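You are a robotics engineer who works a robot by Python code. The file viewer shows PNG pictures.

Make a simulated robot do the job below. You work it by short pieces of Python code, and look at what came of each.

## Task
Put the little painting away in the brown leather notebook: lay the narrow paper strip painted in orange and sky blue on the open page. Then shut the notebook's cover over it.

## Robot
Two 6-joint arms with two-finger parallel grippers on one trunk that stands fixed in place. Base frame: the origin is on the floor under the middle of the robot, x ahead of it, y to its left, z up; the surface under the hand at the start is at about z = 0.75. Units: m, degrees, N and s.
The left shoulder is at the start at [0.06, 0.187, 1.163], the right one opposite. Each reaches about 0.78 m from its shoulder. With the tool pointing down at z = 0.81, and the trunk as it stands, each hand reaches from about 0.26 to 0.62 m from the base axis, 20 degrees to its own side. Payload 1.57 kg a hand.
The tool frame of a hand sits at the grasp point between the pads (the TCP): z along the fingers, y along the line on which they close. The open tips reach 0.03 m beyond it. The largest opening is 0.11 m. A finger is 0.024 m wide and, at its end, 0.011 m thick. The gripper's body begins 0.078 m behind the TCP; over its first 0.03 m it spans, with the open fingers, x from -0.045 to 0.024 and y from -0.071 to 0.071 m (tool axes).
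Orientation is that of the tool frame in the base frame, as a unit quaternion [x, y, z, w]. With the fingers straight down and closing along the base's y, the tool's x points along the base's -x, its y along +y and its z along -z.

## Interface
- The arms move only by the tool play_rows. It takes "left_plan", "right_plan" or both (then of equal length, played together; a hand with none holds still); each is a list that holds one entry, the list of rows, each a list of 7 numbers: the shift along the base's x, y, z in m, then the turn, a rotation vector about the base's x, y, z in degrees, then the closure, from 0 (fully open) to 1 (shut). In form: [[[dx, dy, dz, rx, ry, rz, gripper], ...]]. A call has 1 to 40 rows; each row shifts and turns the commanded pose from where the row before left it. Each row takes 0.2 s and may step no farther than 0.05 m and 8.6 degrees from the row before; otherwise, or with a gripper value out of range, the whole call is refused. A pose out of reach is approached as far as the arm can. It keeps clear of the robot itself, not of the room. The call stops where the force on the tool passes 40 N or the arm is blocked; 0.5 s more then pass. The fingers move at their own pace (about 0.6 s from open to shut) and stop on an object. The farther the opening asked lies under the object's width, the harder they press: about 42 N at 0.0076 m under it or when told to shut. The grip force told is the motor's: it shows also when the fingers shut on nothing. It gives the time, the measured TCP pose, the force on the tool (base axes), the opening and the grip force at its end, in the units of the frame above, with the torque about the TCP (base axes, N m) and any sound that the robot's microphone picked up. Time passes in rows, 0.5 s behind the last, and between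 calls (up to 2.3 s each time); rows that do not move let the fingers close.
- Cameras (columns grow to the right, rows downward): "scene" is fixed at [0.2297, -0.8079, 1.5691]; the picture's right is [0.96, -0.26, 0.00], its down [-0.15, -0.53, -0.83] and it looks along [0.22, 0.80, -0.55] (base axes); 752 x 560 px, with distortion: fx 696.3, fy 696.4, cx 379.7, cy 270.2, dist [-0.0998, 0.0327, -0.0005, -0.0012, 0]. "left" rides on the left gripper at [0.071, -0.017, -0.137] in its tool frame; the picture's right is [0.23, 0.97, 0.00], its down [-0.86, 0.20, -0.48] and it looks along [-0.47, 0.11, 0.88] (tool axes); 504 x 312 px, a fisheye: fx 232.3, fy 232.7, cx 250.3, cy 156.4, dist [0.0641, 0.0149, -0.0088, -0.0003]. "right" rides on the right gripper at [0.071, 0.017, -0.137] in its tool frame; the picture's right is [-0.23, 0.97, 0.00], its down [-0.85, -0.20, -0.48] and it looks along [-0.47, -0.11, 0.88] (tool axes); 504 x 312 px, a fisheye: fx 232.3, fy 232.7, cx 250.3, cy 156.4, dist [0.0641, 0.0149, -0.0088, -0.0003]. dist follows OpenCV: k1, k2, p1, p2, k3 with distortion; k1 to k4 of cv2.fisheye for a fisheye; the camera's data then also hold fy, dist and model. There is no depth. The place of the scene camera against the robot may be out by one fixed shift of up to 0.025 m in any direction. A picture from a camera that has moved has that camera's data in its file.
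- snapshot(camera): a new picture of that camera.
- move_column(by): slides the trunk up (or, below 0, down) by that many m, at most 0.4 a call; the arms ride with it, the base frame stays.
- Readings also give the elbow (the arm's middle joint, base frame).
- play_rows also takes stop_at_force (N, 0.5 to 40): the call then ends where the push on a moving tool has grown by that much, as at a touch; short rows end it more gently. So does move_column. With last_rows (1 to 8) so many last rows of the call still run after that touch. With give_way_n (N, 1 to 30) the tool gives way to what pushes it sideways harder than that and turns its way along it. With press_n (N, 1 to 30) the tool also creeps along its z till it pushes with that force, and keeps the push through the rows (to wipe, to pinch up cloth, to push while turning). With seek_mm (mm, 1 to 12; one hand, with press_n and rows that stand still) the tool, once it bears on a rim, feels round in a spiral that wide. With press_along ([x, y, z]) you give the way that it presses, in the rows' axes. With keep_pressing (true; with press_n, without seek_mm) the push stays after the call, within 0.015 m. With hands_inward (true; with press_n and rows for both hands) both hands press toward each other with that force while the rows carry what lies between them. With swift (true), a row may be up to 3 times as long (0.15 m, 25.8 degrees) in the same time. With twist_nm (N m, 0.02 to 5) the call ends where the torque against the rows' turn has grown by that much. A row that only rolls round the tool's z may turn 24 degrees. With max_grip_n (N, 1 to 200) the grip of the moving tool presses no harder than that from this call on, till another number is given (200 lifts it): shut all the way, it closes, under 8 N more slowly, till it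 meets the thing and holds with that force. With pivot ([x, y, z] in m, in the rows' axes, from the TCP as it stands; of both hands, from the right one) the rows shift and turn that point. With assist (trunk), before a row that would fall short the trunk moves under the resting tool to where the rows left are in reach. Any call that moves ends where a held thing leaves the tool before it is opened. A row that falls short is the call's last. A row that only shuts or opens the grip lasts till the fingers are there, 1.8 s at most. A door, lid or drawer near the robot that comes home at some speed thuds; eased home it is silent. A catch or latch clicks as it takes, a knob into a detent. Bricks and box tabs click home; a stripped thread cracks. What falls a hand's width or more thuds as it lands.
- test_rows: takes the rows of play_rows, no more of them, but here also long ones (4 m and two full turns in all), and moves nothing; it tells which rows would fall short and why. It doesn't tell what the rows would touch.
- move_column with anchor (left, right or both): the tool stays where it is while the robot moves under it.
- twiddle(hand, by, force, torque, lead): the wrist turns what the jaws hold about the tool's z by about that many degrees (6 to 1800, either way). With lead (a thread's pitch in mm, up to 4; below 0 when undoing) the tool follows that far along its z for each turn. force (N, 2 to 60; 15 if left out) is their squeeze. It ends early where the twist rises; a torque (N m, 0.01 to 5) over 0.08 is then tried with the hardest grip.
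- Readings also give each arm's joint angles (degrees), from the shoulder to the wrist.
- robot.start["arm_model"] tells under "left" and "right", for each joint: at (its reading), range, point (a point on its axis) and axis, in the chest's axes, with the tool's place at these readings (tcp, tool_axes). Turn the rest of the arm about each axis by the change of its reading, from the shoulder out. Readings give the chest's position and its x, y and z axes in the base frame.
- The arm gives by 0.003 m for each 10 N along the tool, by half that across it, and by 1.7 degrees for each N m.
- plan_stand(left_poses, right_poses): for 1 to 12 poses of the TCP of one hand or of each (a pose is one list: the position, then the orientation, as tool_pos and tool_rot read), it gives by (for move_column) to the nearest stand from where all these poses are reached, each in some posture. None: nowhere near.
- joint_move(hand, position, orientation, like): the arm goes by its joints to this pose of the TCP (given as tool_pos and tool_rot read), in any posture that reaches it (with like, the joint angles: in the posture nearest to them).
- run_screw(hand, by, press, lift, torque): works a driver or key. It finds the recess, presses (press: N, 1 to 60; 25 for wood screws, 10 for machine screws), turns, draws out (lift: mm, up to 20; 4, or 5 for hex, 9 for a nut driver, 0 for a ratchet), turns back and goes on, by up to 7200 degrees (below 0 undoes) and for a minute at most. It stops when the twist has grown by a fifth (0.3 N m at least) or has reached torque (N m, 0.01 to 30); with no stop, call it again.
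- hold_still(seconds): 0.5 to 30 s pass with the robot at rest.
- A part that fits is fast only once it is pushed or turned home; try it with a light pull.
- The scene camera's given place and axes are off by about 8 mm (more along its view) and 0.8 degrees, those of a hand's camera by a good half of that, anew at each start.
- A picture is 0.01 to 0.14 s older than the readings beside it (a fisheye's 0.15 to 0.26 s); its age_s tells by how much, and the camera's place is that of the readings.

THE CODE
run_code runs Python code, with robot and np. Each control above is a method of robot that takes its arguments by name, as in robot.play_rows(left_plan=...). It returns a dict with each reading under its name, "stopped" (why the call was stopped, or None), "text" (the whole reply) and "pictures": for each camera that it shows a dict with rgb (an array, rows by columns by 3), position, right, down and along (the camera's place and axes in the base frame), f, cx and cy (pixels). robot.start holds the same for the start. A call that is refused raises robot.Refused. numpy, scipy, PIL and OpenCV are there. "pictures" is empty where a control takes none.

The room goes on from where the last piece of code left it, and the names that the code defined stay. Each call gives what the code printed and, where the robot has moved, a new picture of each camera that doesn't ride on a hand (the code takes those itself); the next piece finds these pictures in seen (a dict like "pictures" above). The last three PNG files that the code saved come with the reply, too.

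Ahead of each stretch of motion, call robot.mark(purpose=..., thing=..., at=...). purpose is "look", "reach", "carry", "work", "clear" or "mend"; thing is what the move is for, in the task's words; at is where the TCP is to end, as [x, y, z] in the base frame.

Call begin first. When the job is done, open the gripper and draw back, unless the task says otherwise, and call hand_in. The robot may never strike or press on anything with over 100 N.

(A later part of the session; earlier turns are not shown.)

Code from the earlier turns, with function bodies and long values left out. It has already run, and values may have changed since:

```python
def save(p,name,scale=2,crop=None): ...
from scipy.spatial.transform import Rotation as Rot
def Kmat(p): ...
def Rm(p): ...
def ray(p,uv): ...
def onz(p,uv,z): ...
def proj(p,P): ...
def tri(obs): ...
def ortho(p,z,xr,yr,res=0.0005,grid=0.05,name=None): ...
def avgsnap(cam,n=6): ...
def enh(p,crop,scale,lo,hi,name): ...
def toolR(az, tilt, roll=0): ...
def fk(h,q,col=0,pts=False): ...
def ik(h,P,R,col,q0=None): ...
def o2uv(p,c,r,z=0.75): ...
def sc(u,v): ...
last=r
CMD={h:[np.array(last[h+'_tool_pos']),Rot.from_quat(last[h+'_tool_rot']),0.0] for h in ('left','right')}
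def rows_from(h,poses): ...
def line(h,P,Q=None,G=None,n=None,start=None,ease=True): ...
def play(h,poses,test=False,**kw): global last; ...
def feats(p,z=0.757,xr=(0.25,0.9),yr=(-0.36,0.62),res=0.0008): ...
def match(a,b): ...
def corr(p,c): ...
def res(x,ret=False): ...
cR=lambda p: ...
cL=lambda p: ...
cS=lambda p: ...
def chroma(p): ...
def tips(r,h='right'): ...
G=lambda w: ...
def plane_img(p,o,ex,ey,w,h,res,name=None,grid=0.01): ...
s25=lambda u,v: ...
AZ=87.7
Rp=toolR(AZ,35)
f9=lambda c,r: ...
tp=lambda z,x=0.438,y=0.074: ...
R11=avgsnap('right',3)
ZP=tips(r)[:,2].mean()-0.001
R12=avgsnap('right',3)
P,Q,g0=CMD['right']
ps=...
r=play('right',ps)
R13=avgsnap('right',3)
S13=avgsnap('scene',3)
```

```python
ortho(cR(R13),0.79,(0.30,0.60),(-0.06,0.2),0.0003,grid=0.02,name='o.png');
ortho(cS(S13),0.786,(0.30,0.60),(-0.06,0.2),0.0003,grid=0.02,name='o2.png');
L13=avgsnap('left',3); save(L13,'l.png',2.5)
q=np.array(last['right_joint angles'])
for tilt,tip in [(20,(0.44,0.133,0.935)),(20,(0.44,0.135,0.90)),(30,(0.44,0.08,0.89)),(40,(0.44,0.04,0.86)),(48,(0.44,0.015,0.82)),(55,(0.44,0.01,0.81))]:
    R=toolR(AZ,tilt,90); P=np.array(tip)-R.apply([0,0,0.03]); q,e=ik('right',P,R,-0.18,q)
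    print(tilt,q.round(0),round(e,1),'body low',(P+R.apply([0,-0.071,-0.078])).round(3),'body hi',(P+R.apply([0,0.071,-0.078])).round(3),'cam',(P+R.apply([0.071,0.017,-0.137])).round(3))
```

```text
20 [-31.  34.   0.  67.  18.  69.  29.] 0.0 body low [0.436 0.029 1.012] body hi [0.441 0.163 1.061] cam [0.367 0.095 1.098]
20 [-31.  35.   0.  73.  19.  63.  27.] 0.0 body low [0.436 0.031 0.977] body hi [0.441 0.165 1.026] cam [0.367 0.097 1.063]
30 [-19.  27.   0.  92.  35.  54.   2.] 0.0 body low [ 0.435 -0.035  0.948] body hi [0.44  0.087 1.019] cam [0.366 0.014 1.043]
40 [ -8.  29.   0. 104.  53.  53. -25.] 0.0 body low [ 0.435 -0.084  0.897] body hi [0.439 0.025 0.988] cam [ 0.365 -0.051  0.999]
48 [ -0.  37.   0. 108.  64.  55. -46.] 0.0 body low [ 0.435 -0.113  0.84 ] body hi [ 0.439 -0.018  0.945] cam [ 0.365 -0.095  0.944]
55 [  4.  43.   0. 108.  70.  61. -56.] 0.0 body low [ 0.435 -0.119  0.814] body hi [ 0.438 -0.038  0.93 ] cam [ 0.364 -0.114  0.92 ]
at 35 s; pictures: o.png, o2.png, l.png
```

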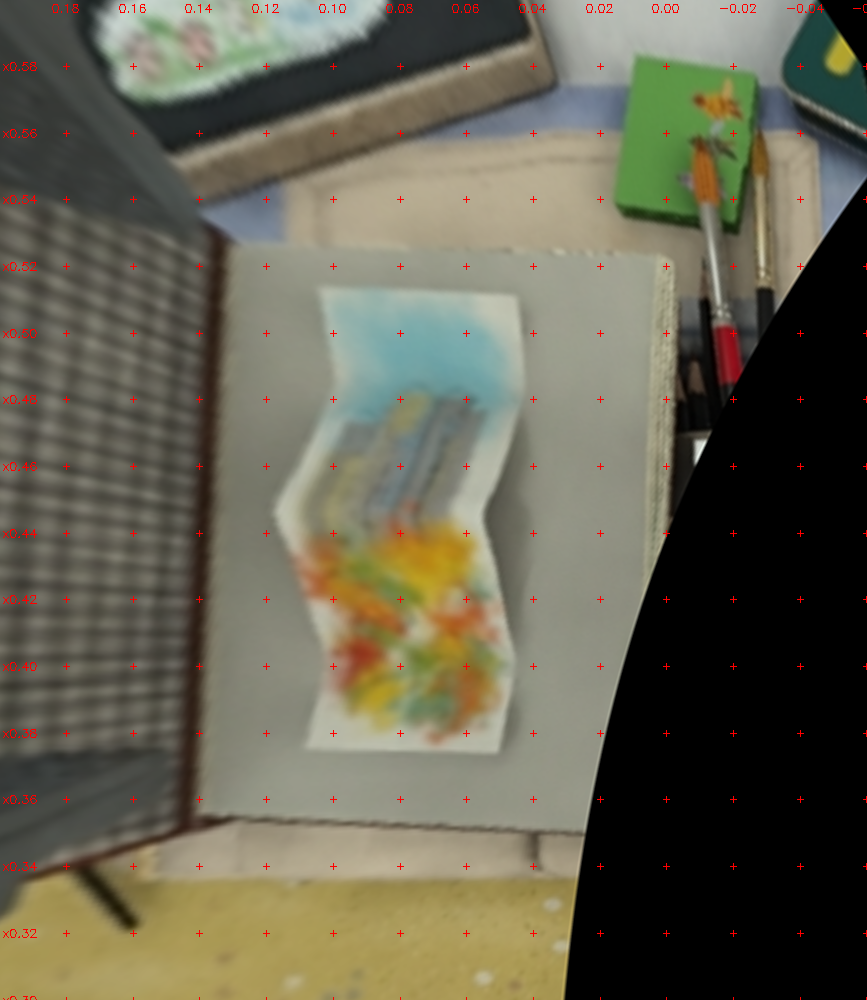

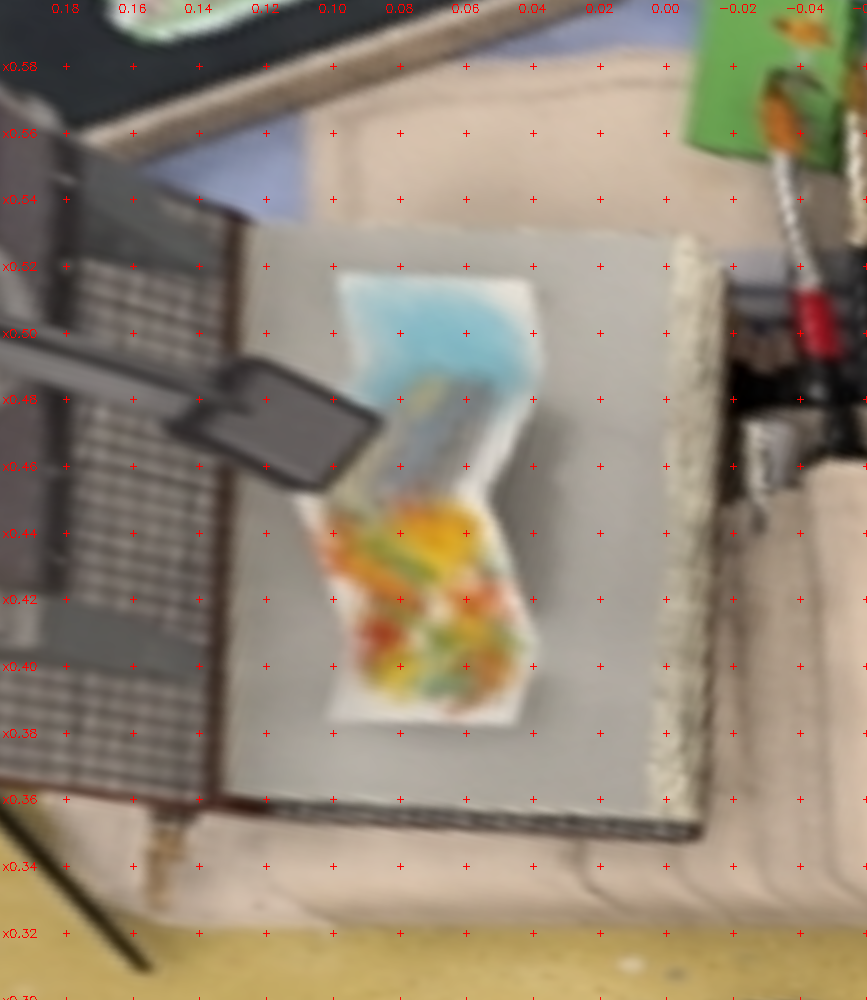

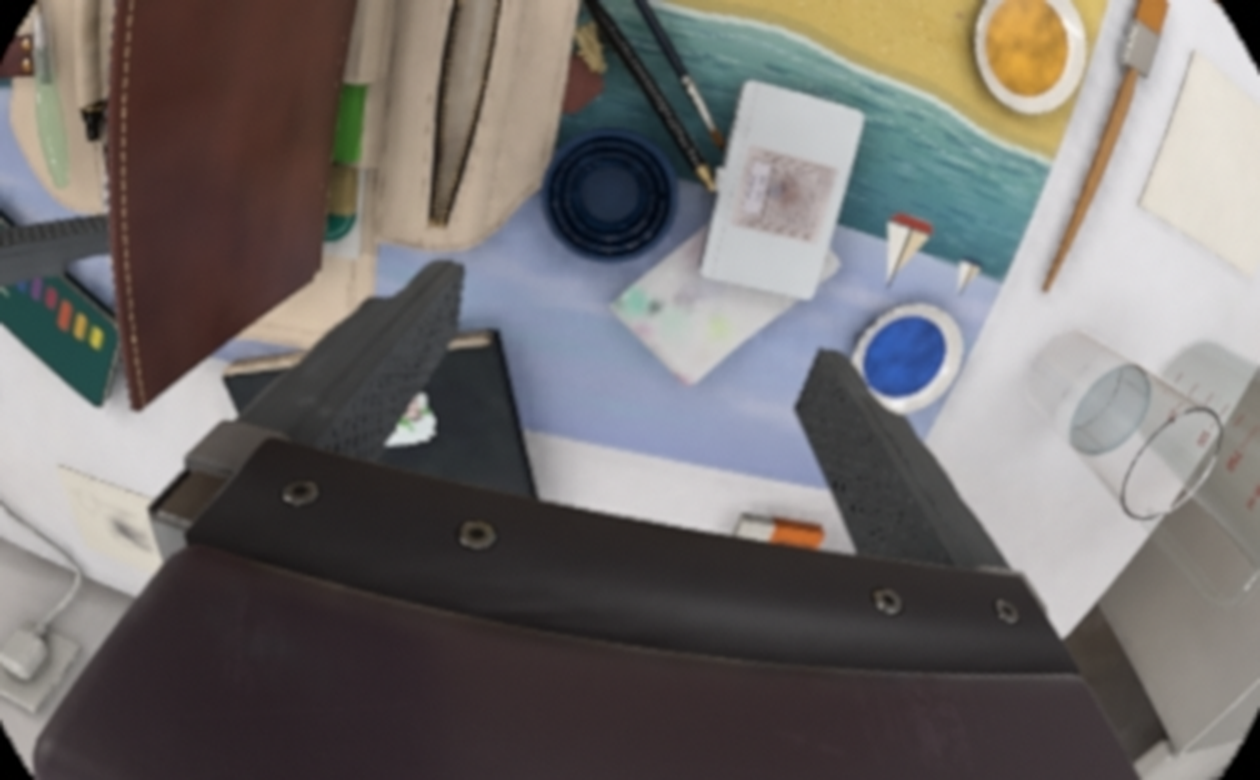

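```python
TC=np.array([0,0,0.03])
P,Q,g0=CMD['right']; tip0=P+Q.apply(TC); tip1=np.array([0.44,0.124,0.940])
Rc=toolR(AZ,22,90)
robot.mark(purpose='reach',thing="notebook's cover",at=list(map(float,np.array([0.44,0.138,0.902])-Rc.apply(TC))))
n=18; ps=[]; c1=tip0+[0,-0.003,0.06]; c2=tip1+[0,-0.035,0.015]
ss=lambda t:(lambda u:u*u*(3-2*u))(np.clip(t,0,1))
for i in range(1,n+1):
    t=i/n; s=ss(t)*0.7+0.3*t
    tip=(1-s)**3*tip0+3*(1-s)**2*s*c1+3*(1-s)*s*s*c2+s**3*tip1
    R=toolR(AZ,35-13*ss(t),90*ss(t)); w=0.1-0.068*ss(t*1.7)
    ps.append((tip-R.apply(TC),R,G(w)))
    pts=ps[-1][0]+R.apply([[x,sg*(w/2+d),z] for x in(-.012,.012) for sg in (-1,1) for d,z in((0,.03),(.011,.03),(.018,0),(.02,-.04))]+[[x,y,-.078] for x in(-.045,.024) for y in(-.071,.071)])
    d=np.hypot(pts[:,1]-0.133,np.maximum(pts[:,2]-0.921,0)); print(round(d.min(),3),end=' ')
t=play('right',ps,test=True)
if 'every row' in t['text']:
    r=play('right',ps); print(tips(r))
    R14=avgsnap('right',3); save(R14,'r.png',2.5)
    S14=avgsnap('scene',3); save(S14,'s.png',6,(265,210,465,410))
    L14=avgsnap('left',3); save(L14,'l.png',2.5)
```

```text
0.041 0.04 0.037 0.034 0.031 0.028 0.025 0.024 0.025 0.027 0.03 0.03 0.031 0.029 0.028 0.027 0.026 0.026 every row is in reach
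time: 38.9
right_tool_pos: [0.4379, 0.1144, 0.9675]
right_tool_rot: [0.018, 0.982, 0.186, 0.007]
right_wrist_force: [-0.1, 0.6, -0.2]
right_torque: [0.04, -0.01, 0.0]
right_gripper_width: 0.0329
right_finger_force: 0.1
right_joint angles: [-29.7, 30.8, 0.0, 70.7, 19.5, 67.6, 26.0]
right_elbow: [0.2105, -0.0994, 1.2101]
right joints allow a turn about the tool's z of: [140.0, -190.0]
[[0.426  0.1105 0.9335]
 [0.4271 0.1411 0.9455]]
at 39 s; pictures: scene, r.png, s.png, l.png
```

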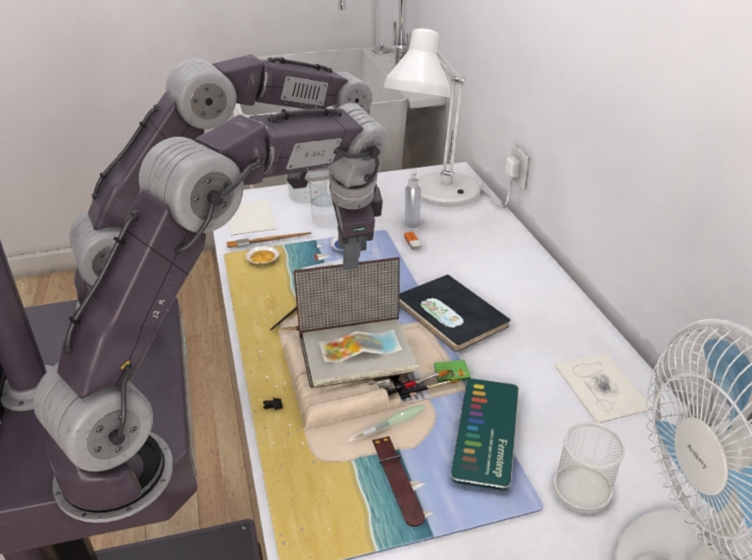

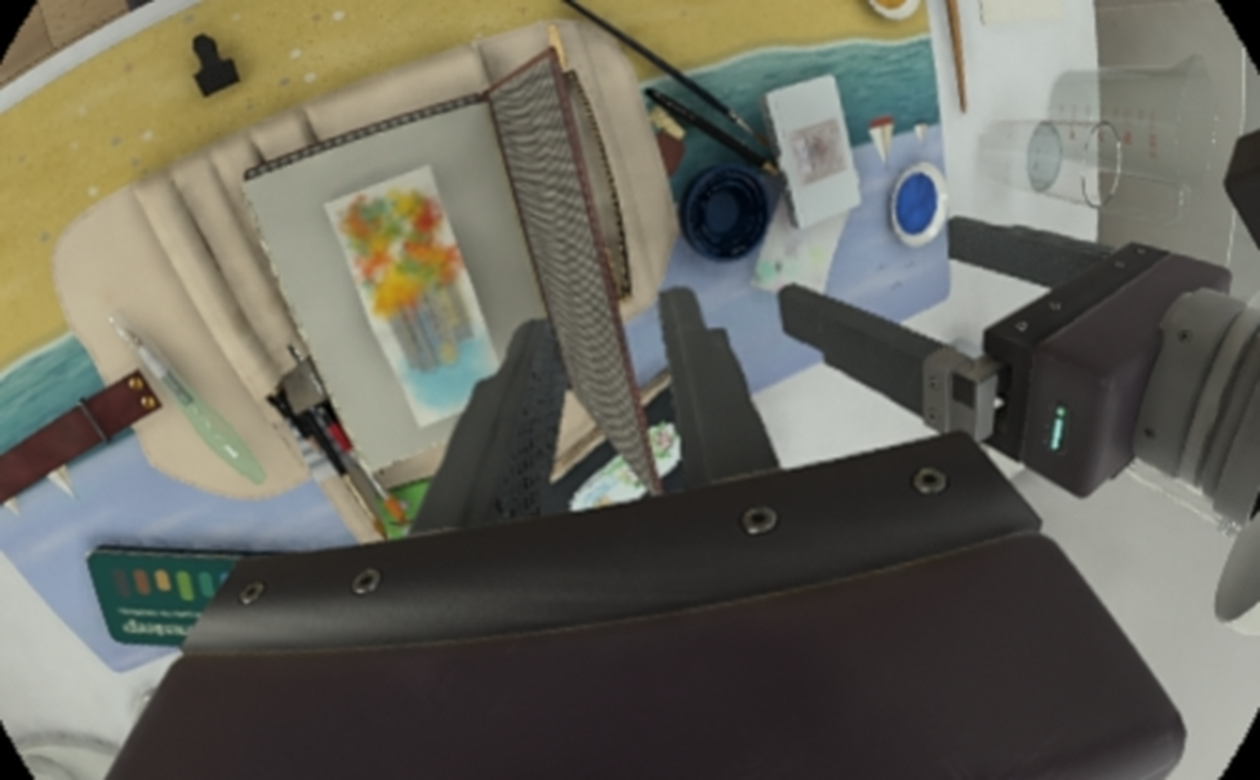

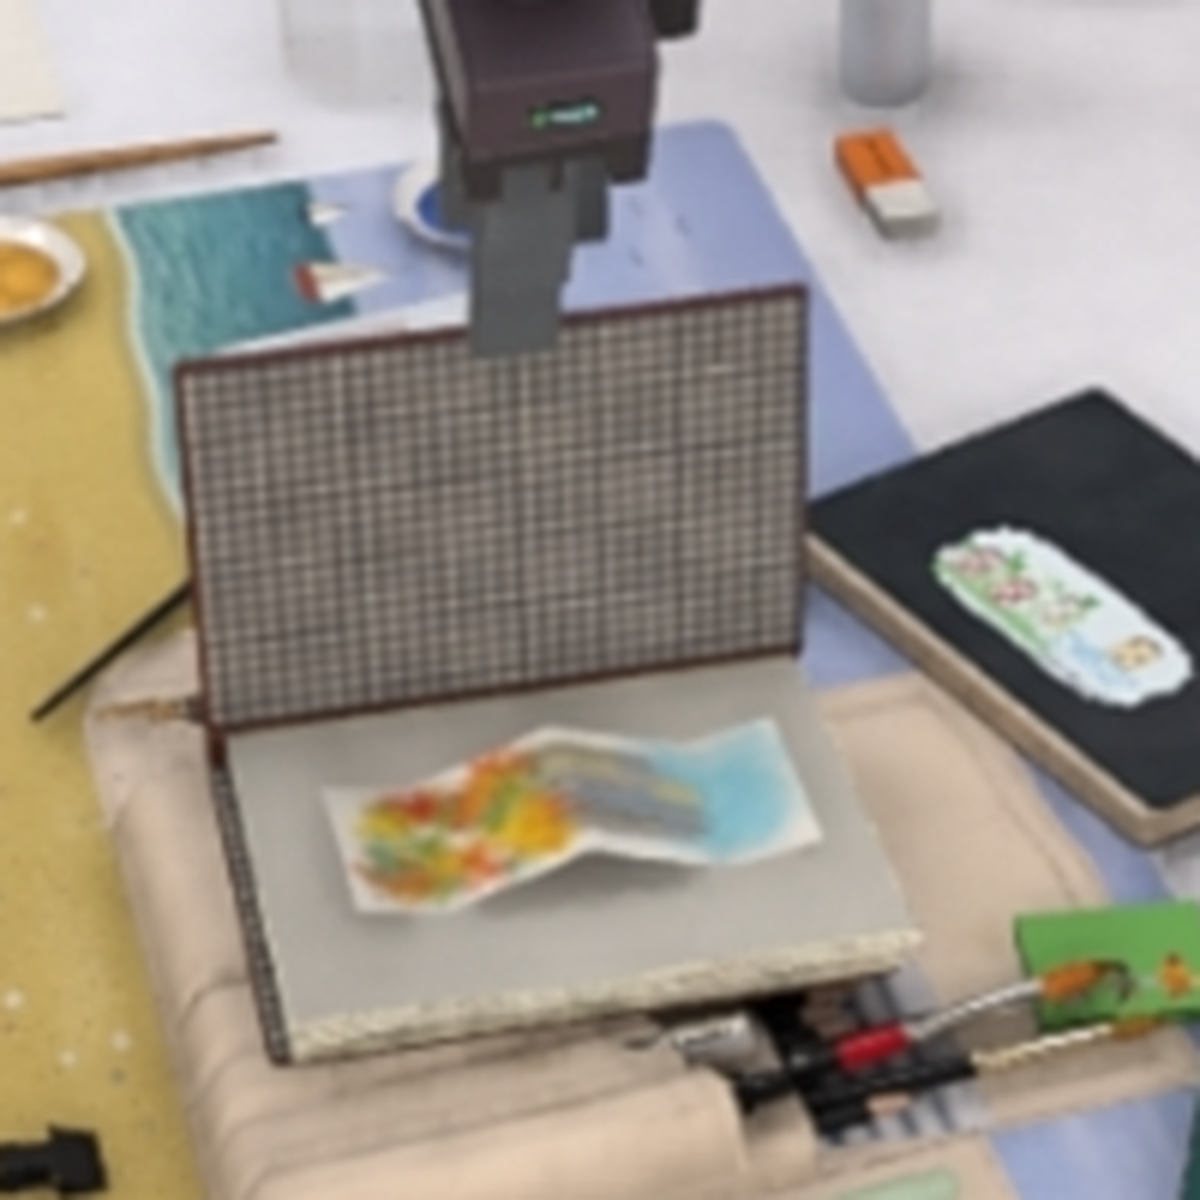

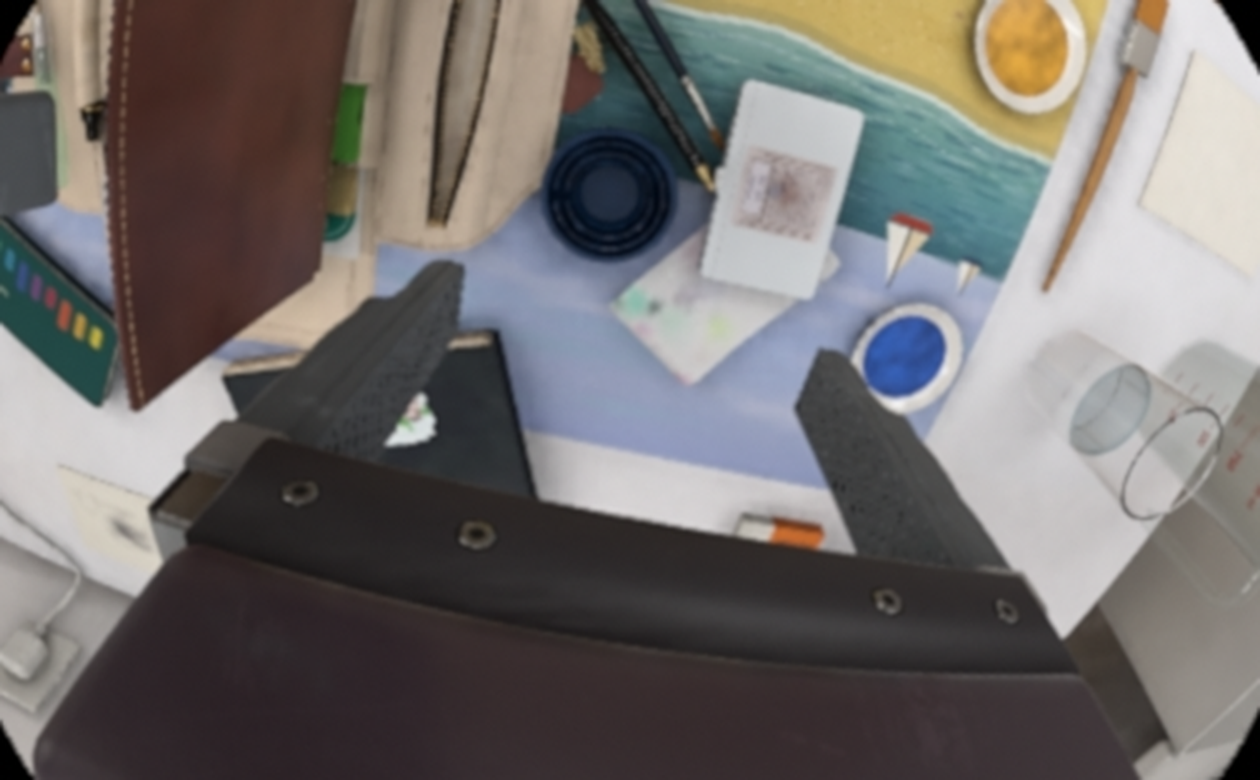

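```python
s6=lambda u,v:(265+(u+.5)/6-.5,210+(v+.5)/6-.5)
print('top near',tri([(cR(R14),s25(554,49)),(cS(S14),s6(179,366))]))
print('hinge near',tri([(cR(R14),s25(488,95)),(cS(S14),s6(213,733))]))
print('page outer near',tri([(cR(R14),s25(245,181)),(cS(S14),s6(287,1030))]))
print('page outer far',tri([(cR(R14),s25(372,470)),(cS(S14),s6(918,930))]))
print(onz(cR(R14),[s25(554,49),s25(613,300),s25(655,485)],0.915))
T=(np.array(last['right_tool_pos']),Rot.from_quat(last['right_tool_rot']))
pp=T[0]+T[1].apply([[0.012,-0.0165-0.011,0.03],[-0.012,-0.0165-0.011,0.03]])
print((proj(cS(S14),pp)-[265,210]+.5)*6-.5)
pp=T[0]+T[1].apply([[0.012,0.0165+0.011,0.03],[-0.012,0.0165+0.011,0.03]])
print((proj(cL(L14),pp)+.5)*2.5-.5)
print((proj(cL(L14),[[0.44,0.133,0.915]])+.5)*2.5-.5)
```

```text
top near (array([0.35583405, 0.1417449 , 0.91062554]), [array([0.1, 2.6]), array([-1.2, -0.1])])
hinge near (array([0.35812556, 0.14042075, 0.78229526]), [array([0.1, 1. ]), array([-0.7, -0. ])])
page outer near (array([0.35352427, 0.01021015, 0.77974127]), [array([0.4, 1.4]), array([-1.2,  0.1])])
page outer far (array([ 5.29203049e-01, -8.79883358e-06,  7.81712202e-01]), [array([0.6, 1.1]), array([-1. ,  0.6])])
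[[0.35421919 0.14093911 0.915     ]
 [0.43810468 0.13559978 0.915     ]
 [0.51934323 0.13002826 0.915     ]]
[[449.12422536 349.63250707]
 [536.02825032 338.0306753 ]]
[[ 49.62459146  54.43564642]
 [ 50.40335602 168.02758392]]
[[107.10944219  96.25209862]]
at 39 s; pictures: none, as the robot has not moved
```

```python
AT=np.array([0,0,0.021]); H=np.array([0.44,0.135,0.788]); U=np.array([np.cos(np.radians(AZ)),np.sin(np.radians(AZ)),0])
def cpose(phi,w=0.024,rad=0.120):
    lean=22+(55-22)*(90-phi)/75; R=toolR(AZ,lean,90); a=np.radians(phi)
    A=H+rad*(-np.cos(a)*U+np.sin(a)*np.array([0,0,1])); return (A-R.apply(AT),R,G(w))
p=cpose(90,0.028)
ps=line('right',p[0],p[1],p[2],n=5)
r=play('right',ps)
Ra=avgsnap('right',1); save(Ra,'ra.png',2)
if np.linalg.norm(r['right_wrist_force'])<2.5:
    robot.mark(purpose='work',thing="notebook's cover",at=list(map(float,cpose(15)[0])))
    ps=[cpose(90-55*(0.7*ss(i/12)+0.3*i/12)) for i in range(1,13)]
    r=play('right',ps)
    R15=avgsnap('right',2); save(R15,'r.png',2.5)
    S15=avgsnap('scene',2); save(S15,'s.png',6,(265,230,465,410))
```

```text
time: 40.2
right_tool_pos: [0.4389, 0.1287, 0.929]
right_tool_rot: [0.018, 0.982, 0.19, 0.006]
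right_wrist_force: [-0.2, 0.1, 0.0]
right_torque: [-0.01, -0.01, 0.0]
right_gripper_width: 0.0297
right_finger_force: 0.1
right_joint angles: [-31.1, 33.4, 0.0, 75.2, 20.8, 60.4, 24.6]
right_elbow: [0.2189, -0.0958, 1.2054]
right joints allow a turn about the tool's z of: [140.0, -190.0]
time: 43.0
right_tool_pos: [0.4345, 0.0216, 0.8708]
right_tool_rot: [0.019, 0.92, 0.391, 0.011]
right_wrist_force: [-0.1, -0.4, -0.2]
right_torque: [-0.01, 0.03, -0.01]
right_gripper_width: 0.0237
right_finger_force: 0.5
right_joint angles: [-5.3, 31.3, 0.0, 108.2, 62.3, 53.5, -37.4]
right_elbow: [0.2372, -0.1717, 1.2116]
right joints allow a turn about the tool's z of: [210.0, -130.0]
at 43 s; pictures: scene, ra.png, r.png, s.png
```

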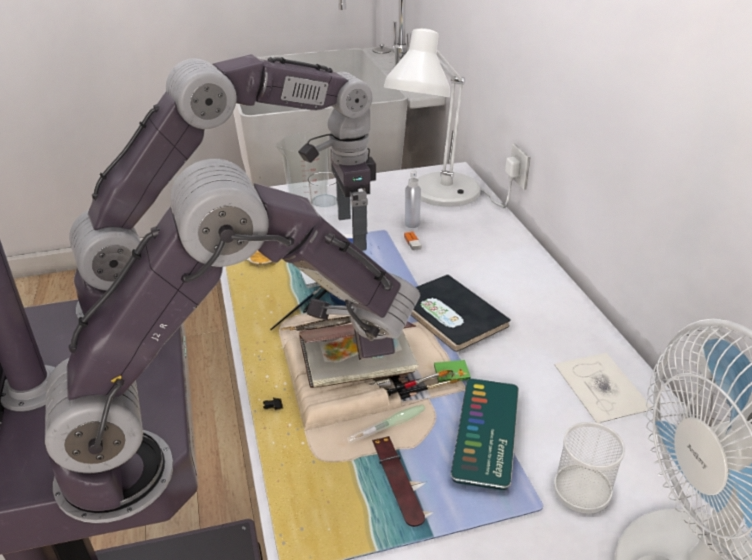

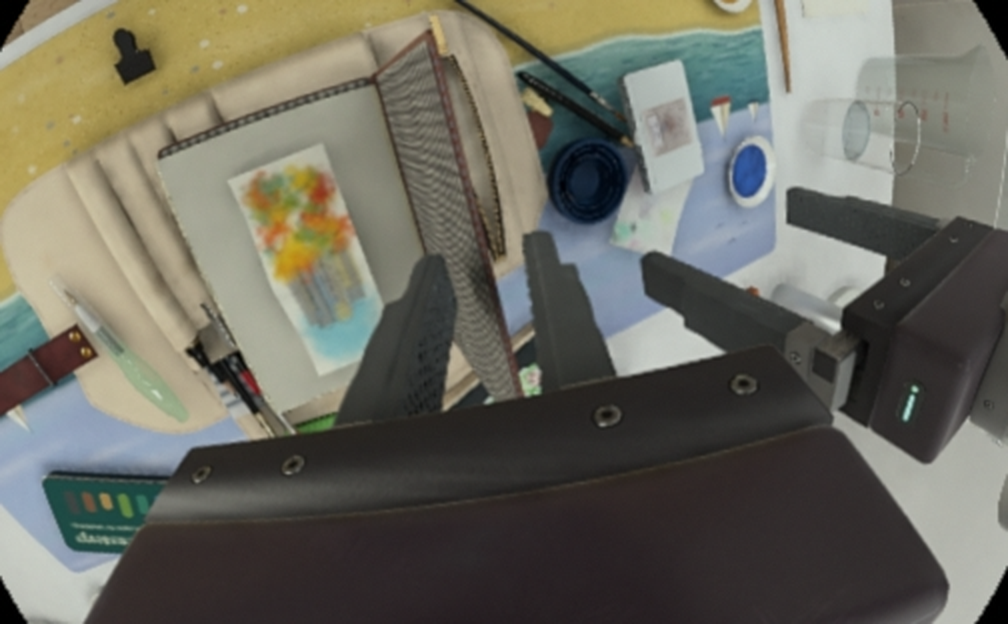

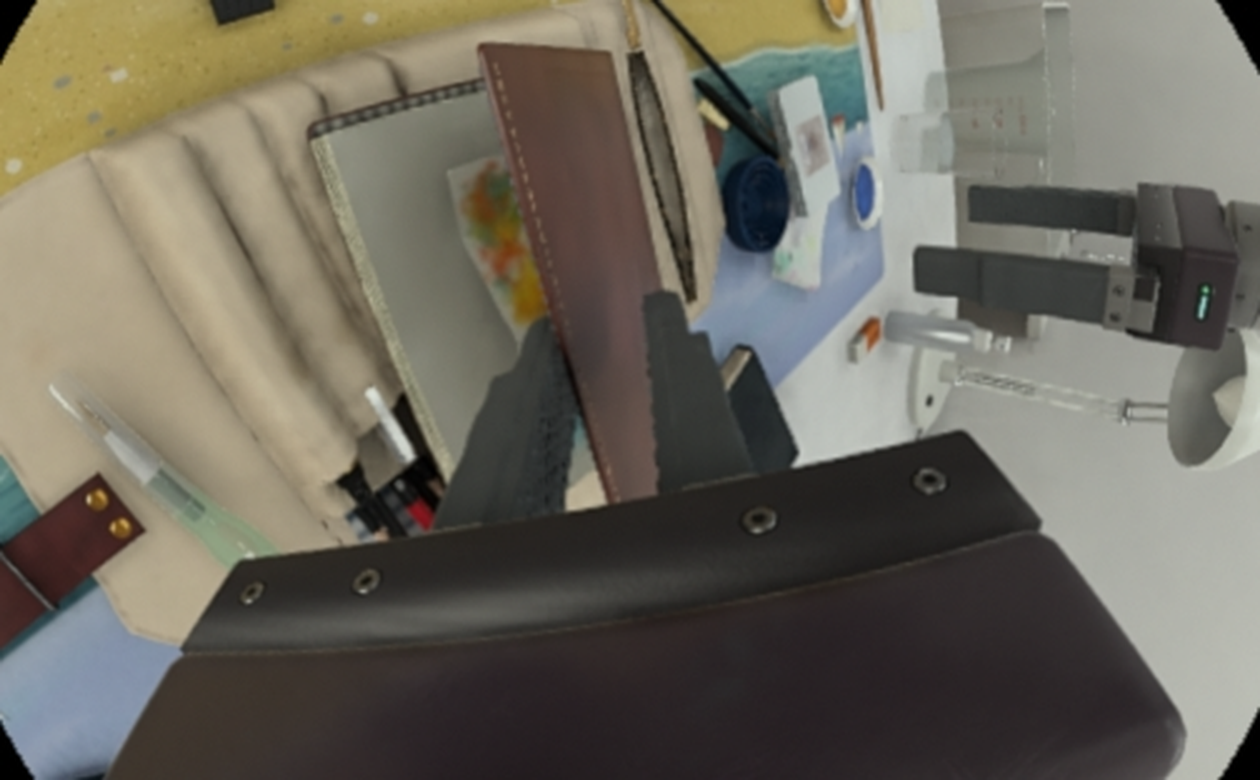

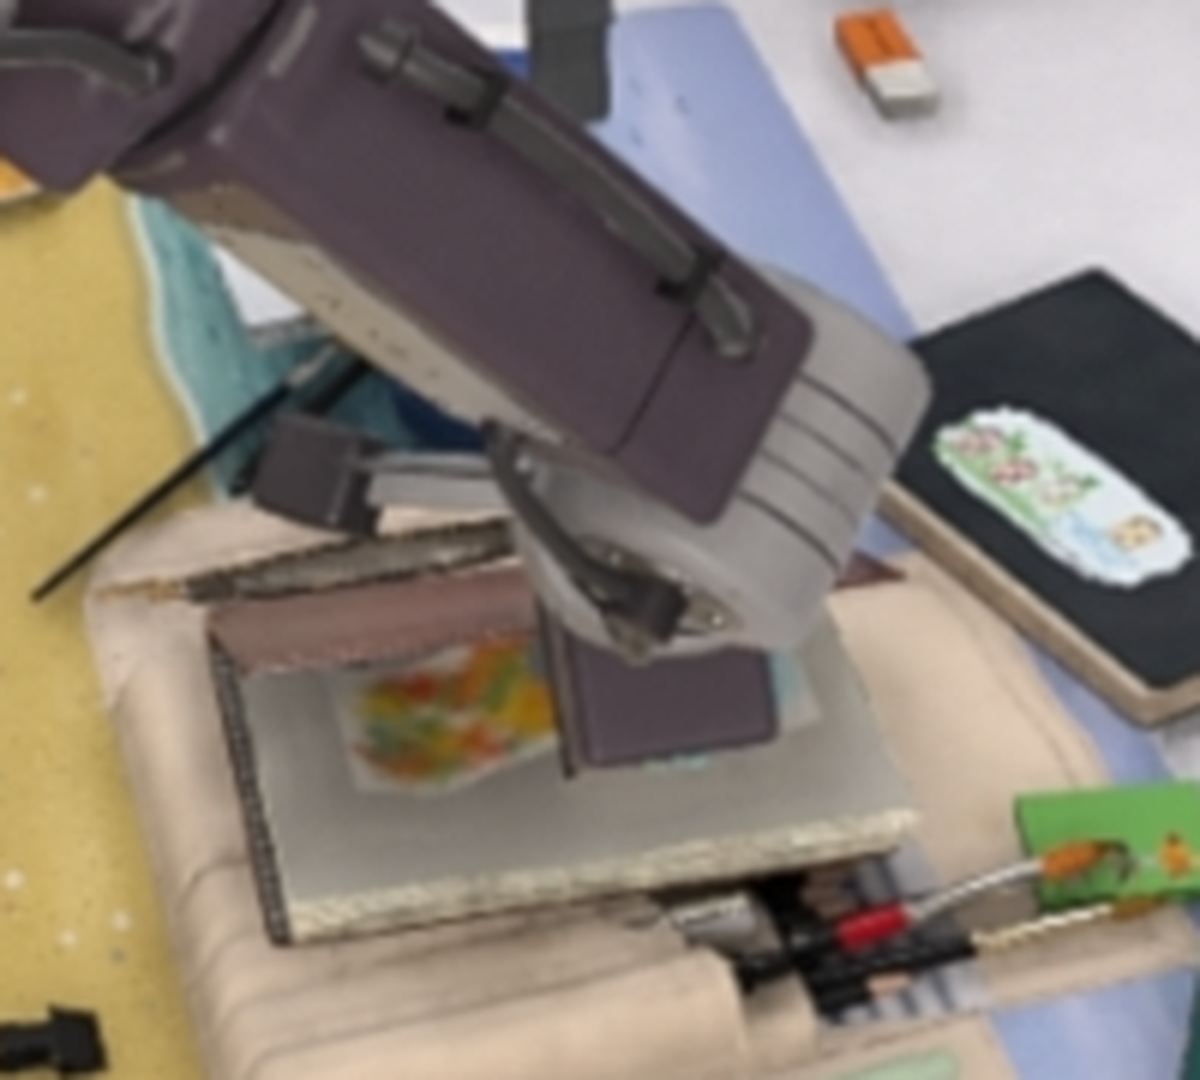

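```python
ps=[cpose(35-20.5*(0.7*ss(i/7)+0.3*i/7),rad=0.119) for i in range(1,8)]
e=ps[-1]
ps+=line('right',e[0]-U*0.034+[0,0,-0.001],start=e,n=8)
print(min((p+R.apply([0,-0.023,0.03]))[2] for p,R,g in ps))
robot.mark(purpose='work',thing="notebook's cover",at=list(map(float,ps[-1][0])))
t=play('right',ps,test=True)
if 'every row' in t['text']:
    r=play('right',ps)
    R16=avgsnap('right',4); save(R16,'r.png',2.5)
    S16=avgsnap('scene',4); save(S16,'s.png',7,(275,290,450,420))
    L16=avgsnap('left',4); save(L16,'l.png',6,(0,0,200,170))
```

```text
0.7927703657609757
every row is in reach
time: 46.3
right_tool_pos: [0.4314, -0.0308, 0.8286]
right_tool_rot: [0.018, 0.887, 0.462, 0.009]
right_wrist_force: [-0.3, 0.4, -0.6]
right_torque: [-0.03, -0.03, 0.0]
right_gripper_width: 0.0237
right_finger_force: 0.1
right_joint angles: [6.6, 41.9, 0.0, 109.7, 68.3, 61.7, -57.5]
right_elbow: [0.2736, -0.2127, 1.1721]
right joints allow a turn about the tool's z of: [230.0, -110.0]
heard: thud
at 46 s; pictures: scene, r.png, s.png, l.png
```

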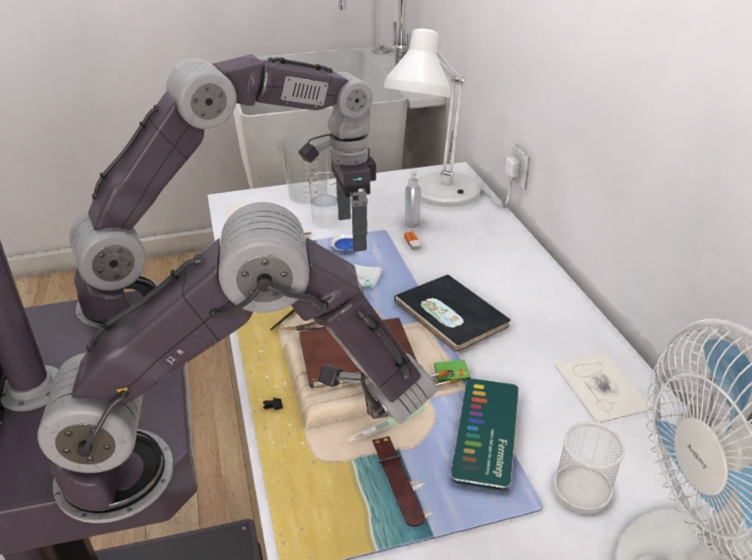

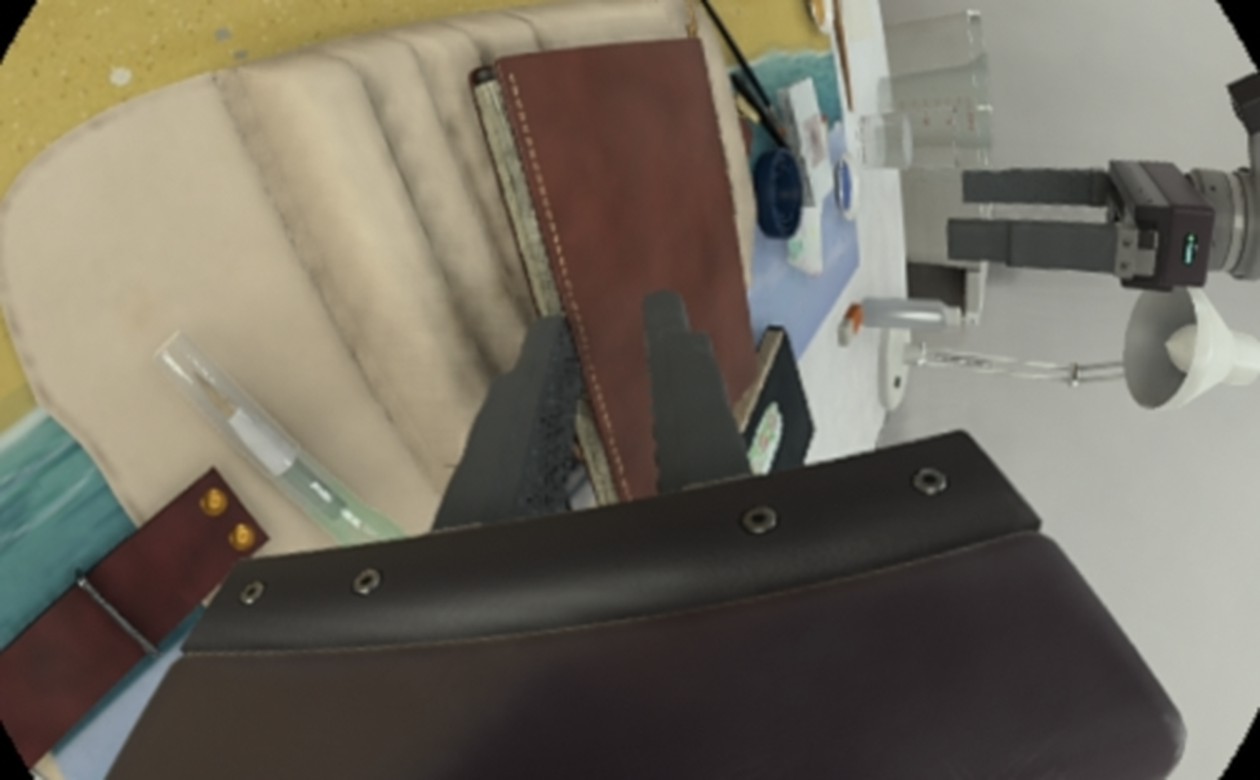

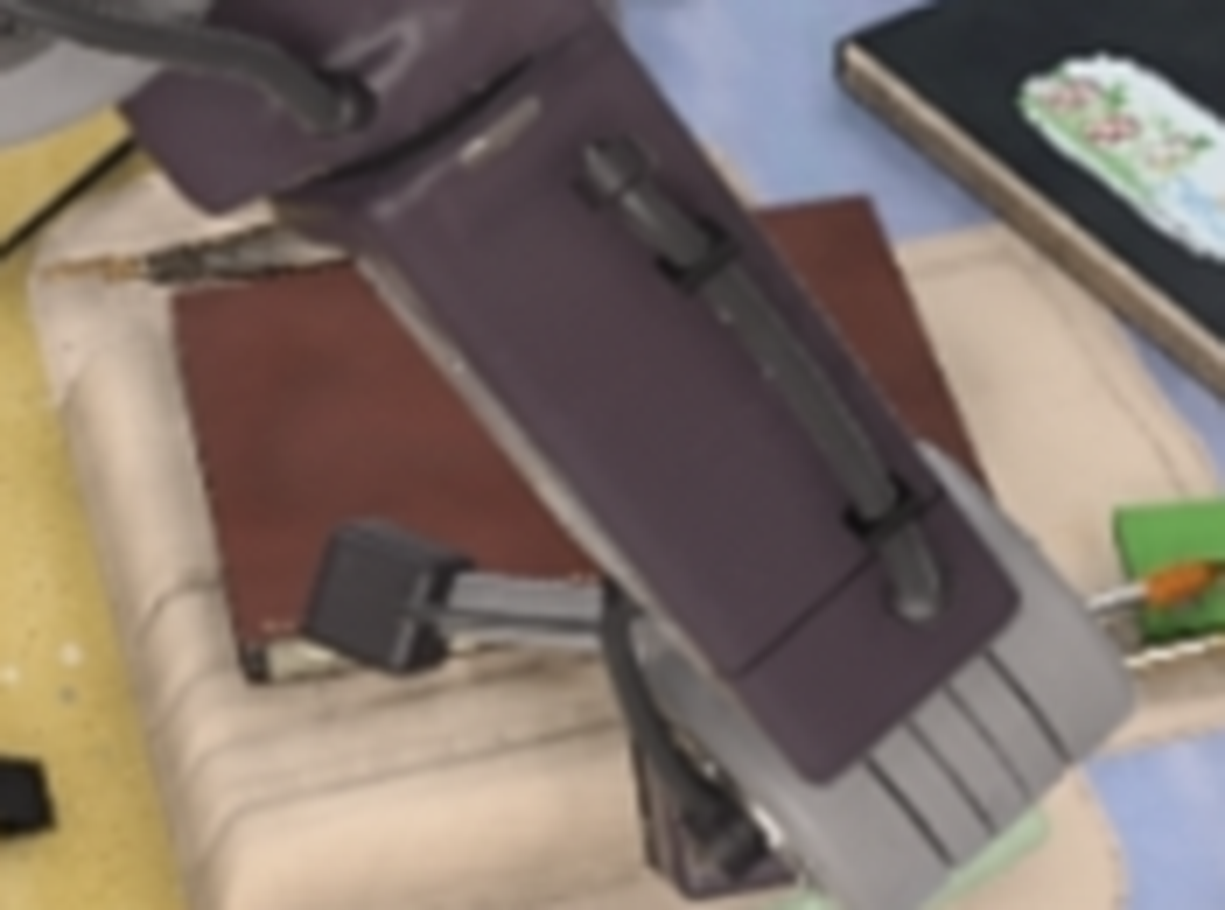

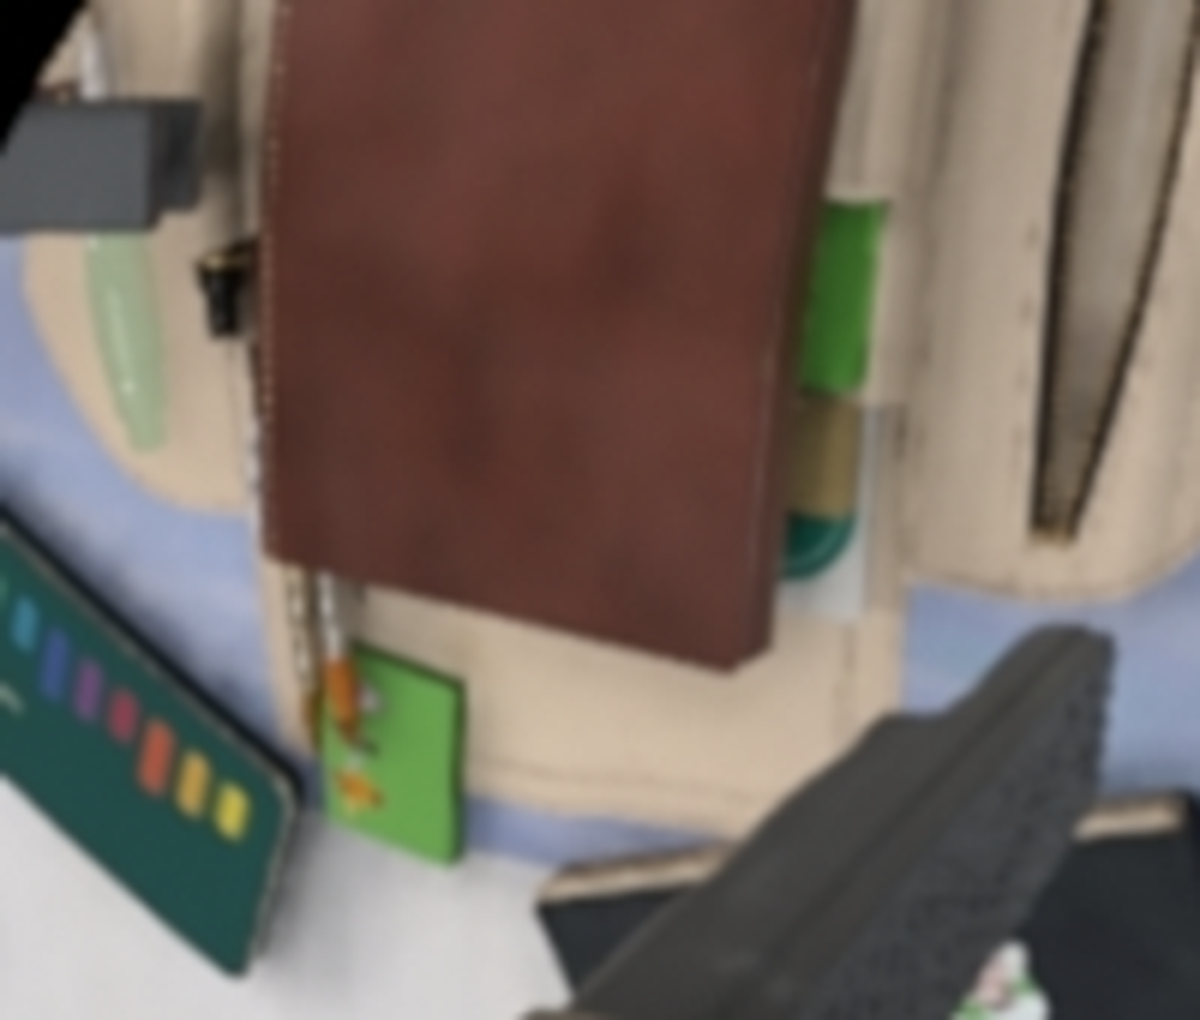

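```python
R16=avgsnap('right',10); save(R16,'r.png',12,(175,15,255,100))
s7=lambda u,v:(275+(u+.5)/7-.5,290+(v+.5)/7-.5)
print('cover outer near',tri([(cR(R16),s25(497,59)),(cS(S16),s7(240,645))]))
print('cover hinge near',tri([(cR(R16),s25(699,38)),(cS(S16),s7(172,296))]))
print('back cover outer near',tri([(cR(R16),s25(472,72)),(cS(S16),s7(249,684))]))
plane_img(cR(R16),[0.40,0.006,0.785],[U[1],-U[0],0],[0,0,1],0.14,0.06,0.00011,'p.png',grid=None);
```

```text
cover outer near (array([ 0.34696781, -0.00228048,  0.79420236]), [array([-2.9,  1.8]), array([-0.6, -1.4])])
cover hinge near (array([0.35435501, 0.11945352, 0.79806124]), [array([0.4, 0.4]), array([-0.3,  0.2])])
back cover outer near (array([3.48112130e-01, 2.38903475e-05, 7.80082998e-01]), [array([-2.7,  2.5]), array([-1. , -1.4])])
at 46 s; pictures: r.png, p.png
```

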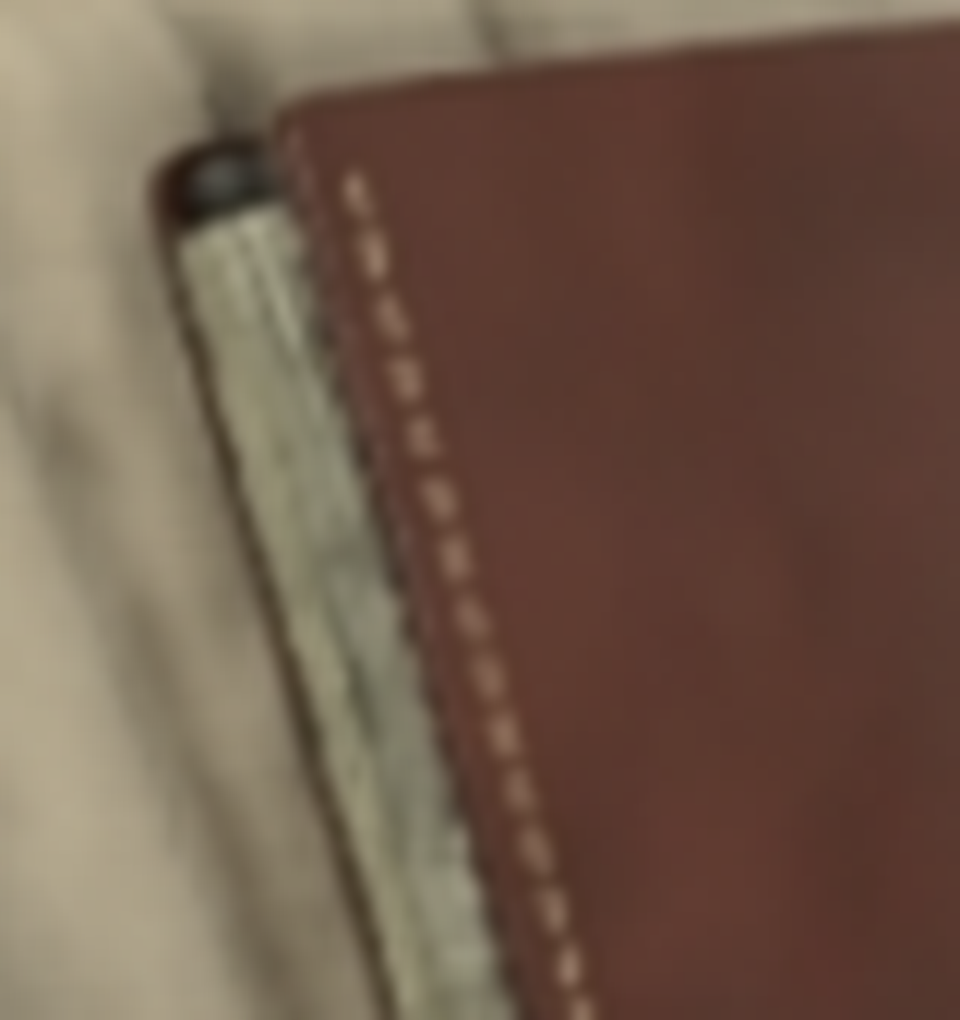

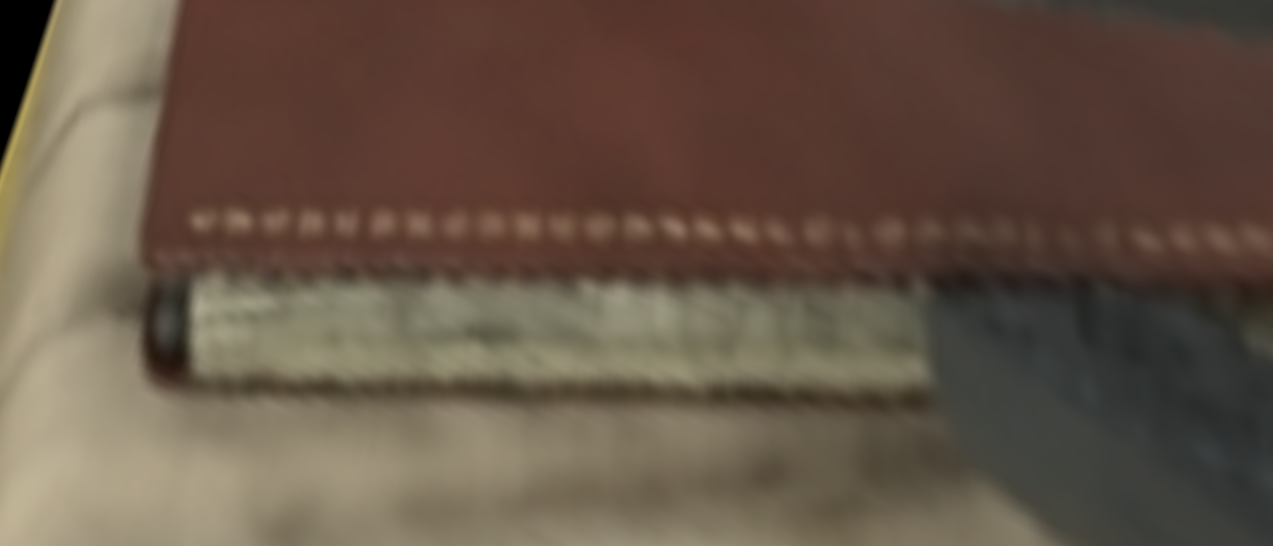

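```python
P,Q,g0=CMD['right']; Pe=np.array([0.42,-0.16,0.96]); Qe=toolR(AZ,20,90)
robot.mark(purpose='clear',thing='brown leather notebook',at=list(map(float,Pe)))
ps=line('right',Pe,Qe,n=10)
ps=[(p,R,g0*(1-ss((i-2)/6))) for i,(p,R,_) in enumerate(ps)]
t=play('right',ps,test=True)
if 'every row' in t['text']:
    r=play('right',ps)
    R17=avgsnap('right',4); save(R17,'r.png',2.5)
    S17=avgsnap('scene',4); save(S17,'s.png',3,(240,220,660,540))
    L17=avgsnap('left',4); save(L17,'l.png',2.5)
```

```text
every row is in reach
time: 49.5
right_tool_pos: [0.4196, -0.157, 0.9603]
right_tool_rot: [0.021, 0.985, 0.173, 0.006]
right_wrist_force: [0.9, -0.1, 0.4]
right_torque: [-0.02, -0.03, -0.02]
right_gripper_width: 0.1101
right_finger_force: 0.0
right_joint angles: [8.6, 15.9, 0.0, 95.2, 21.0, 72.0, -13.2]
right_elbow: [0.1679, -0.2067, 1.2503]
right joints allow a turn about the tool's z of: [180.0, -160.0]
at 49 s; pictures: scene, r.png, s.png, l.png
```

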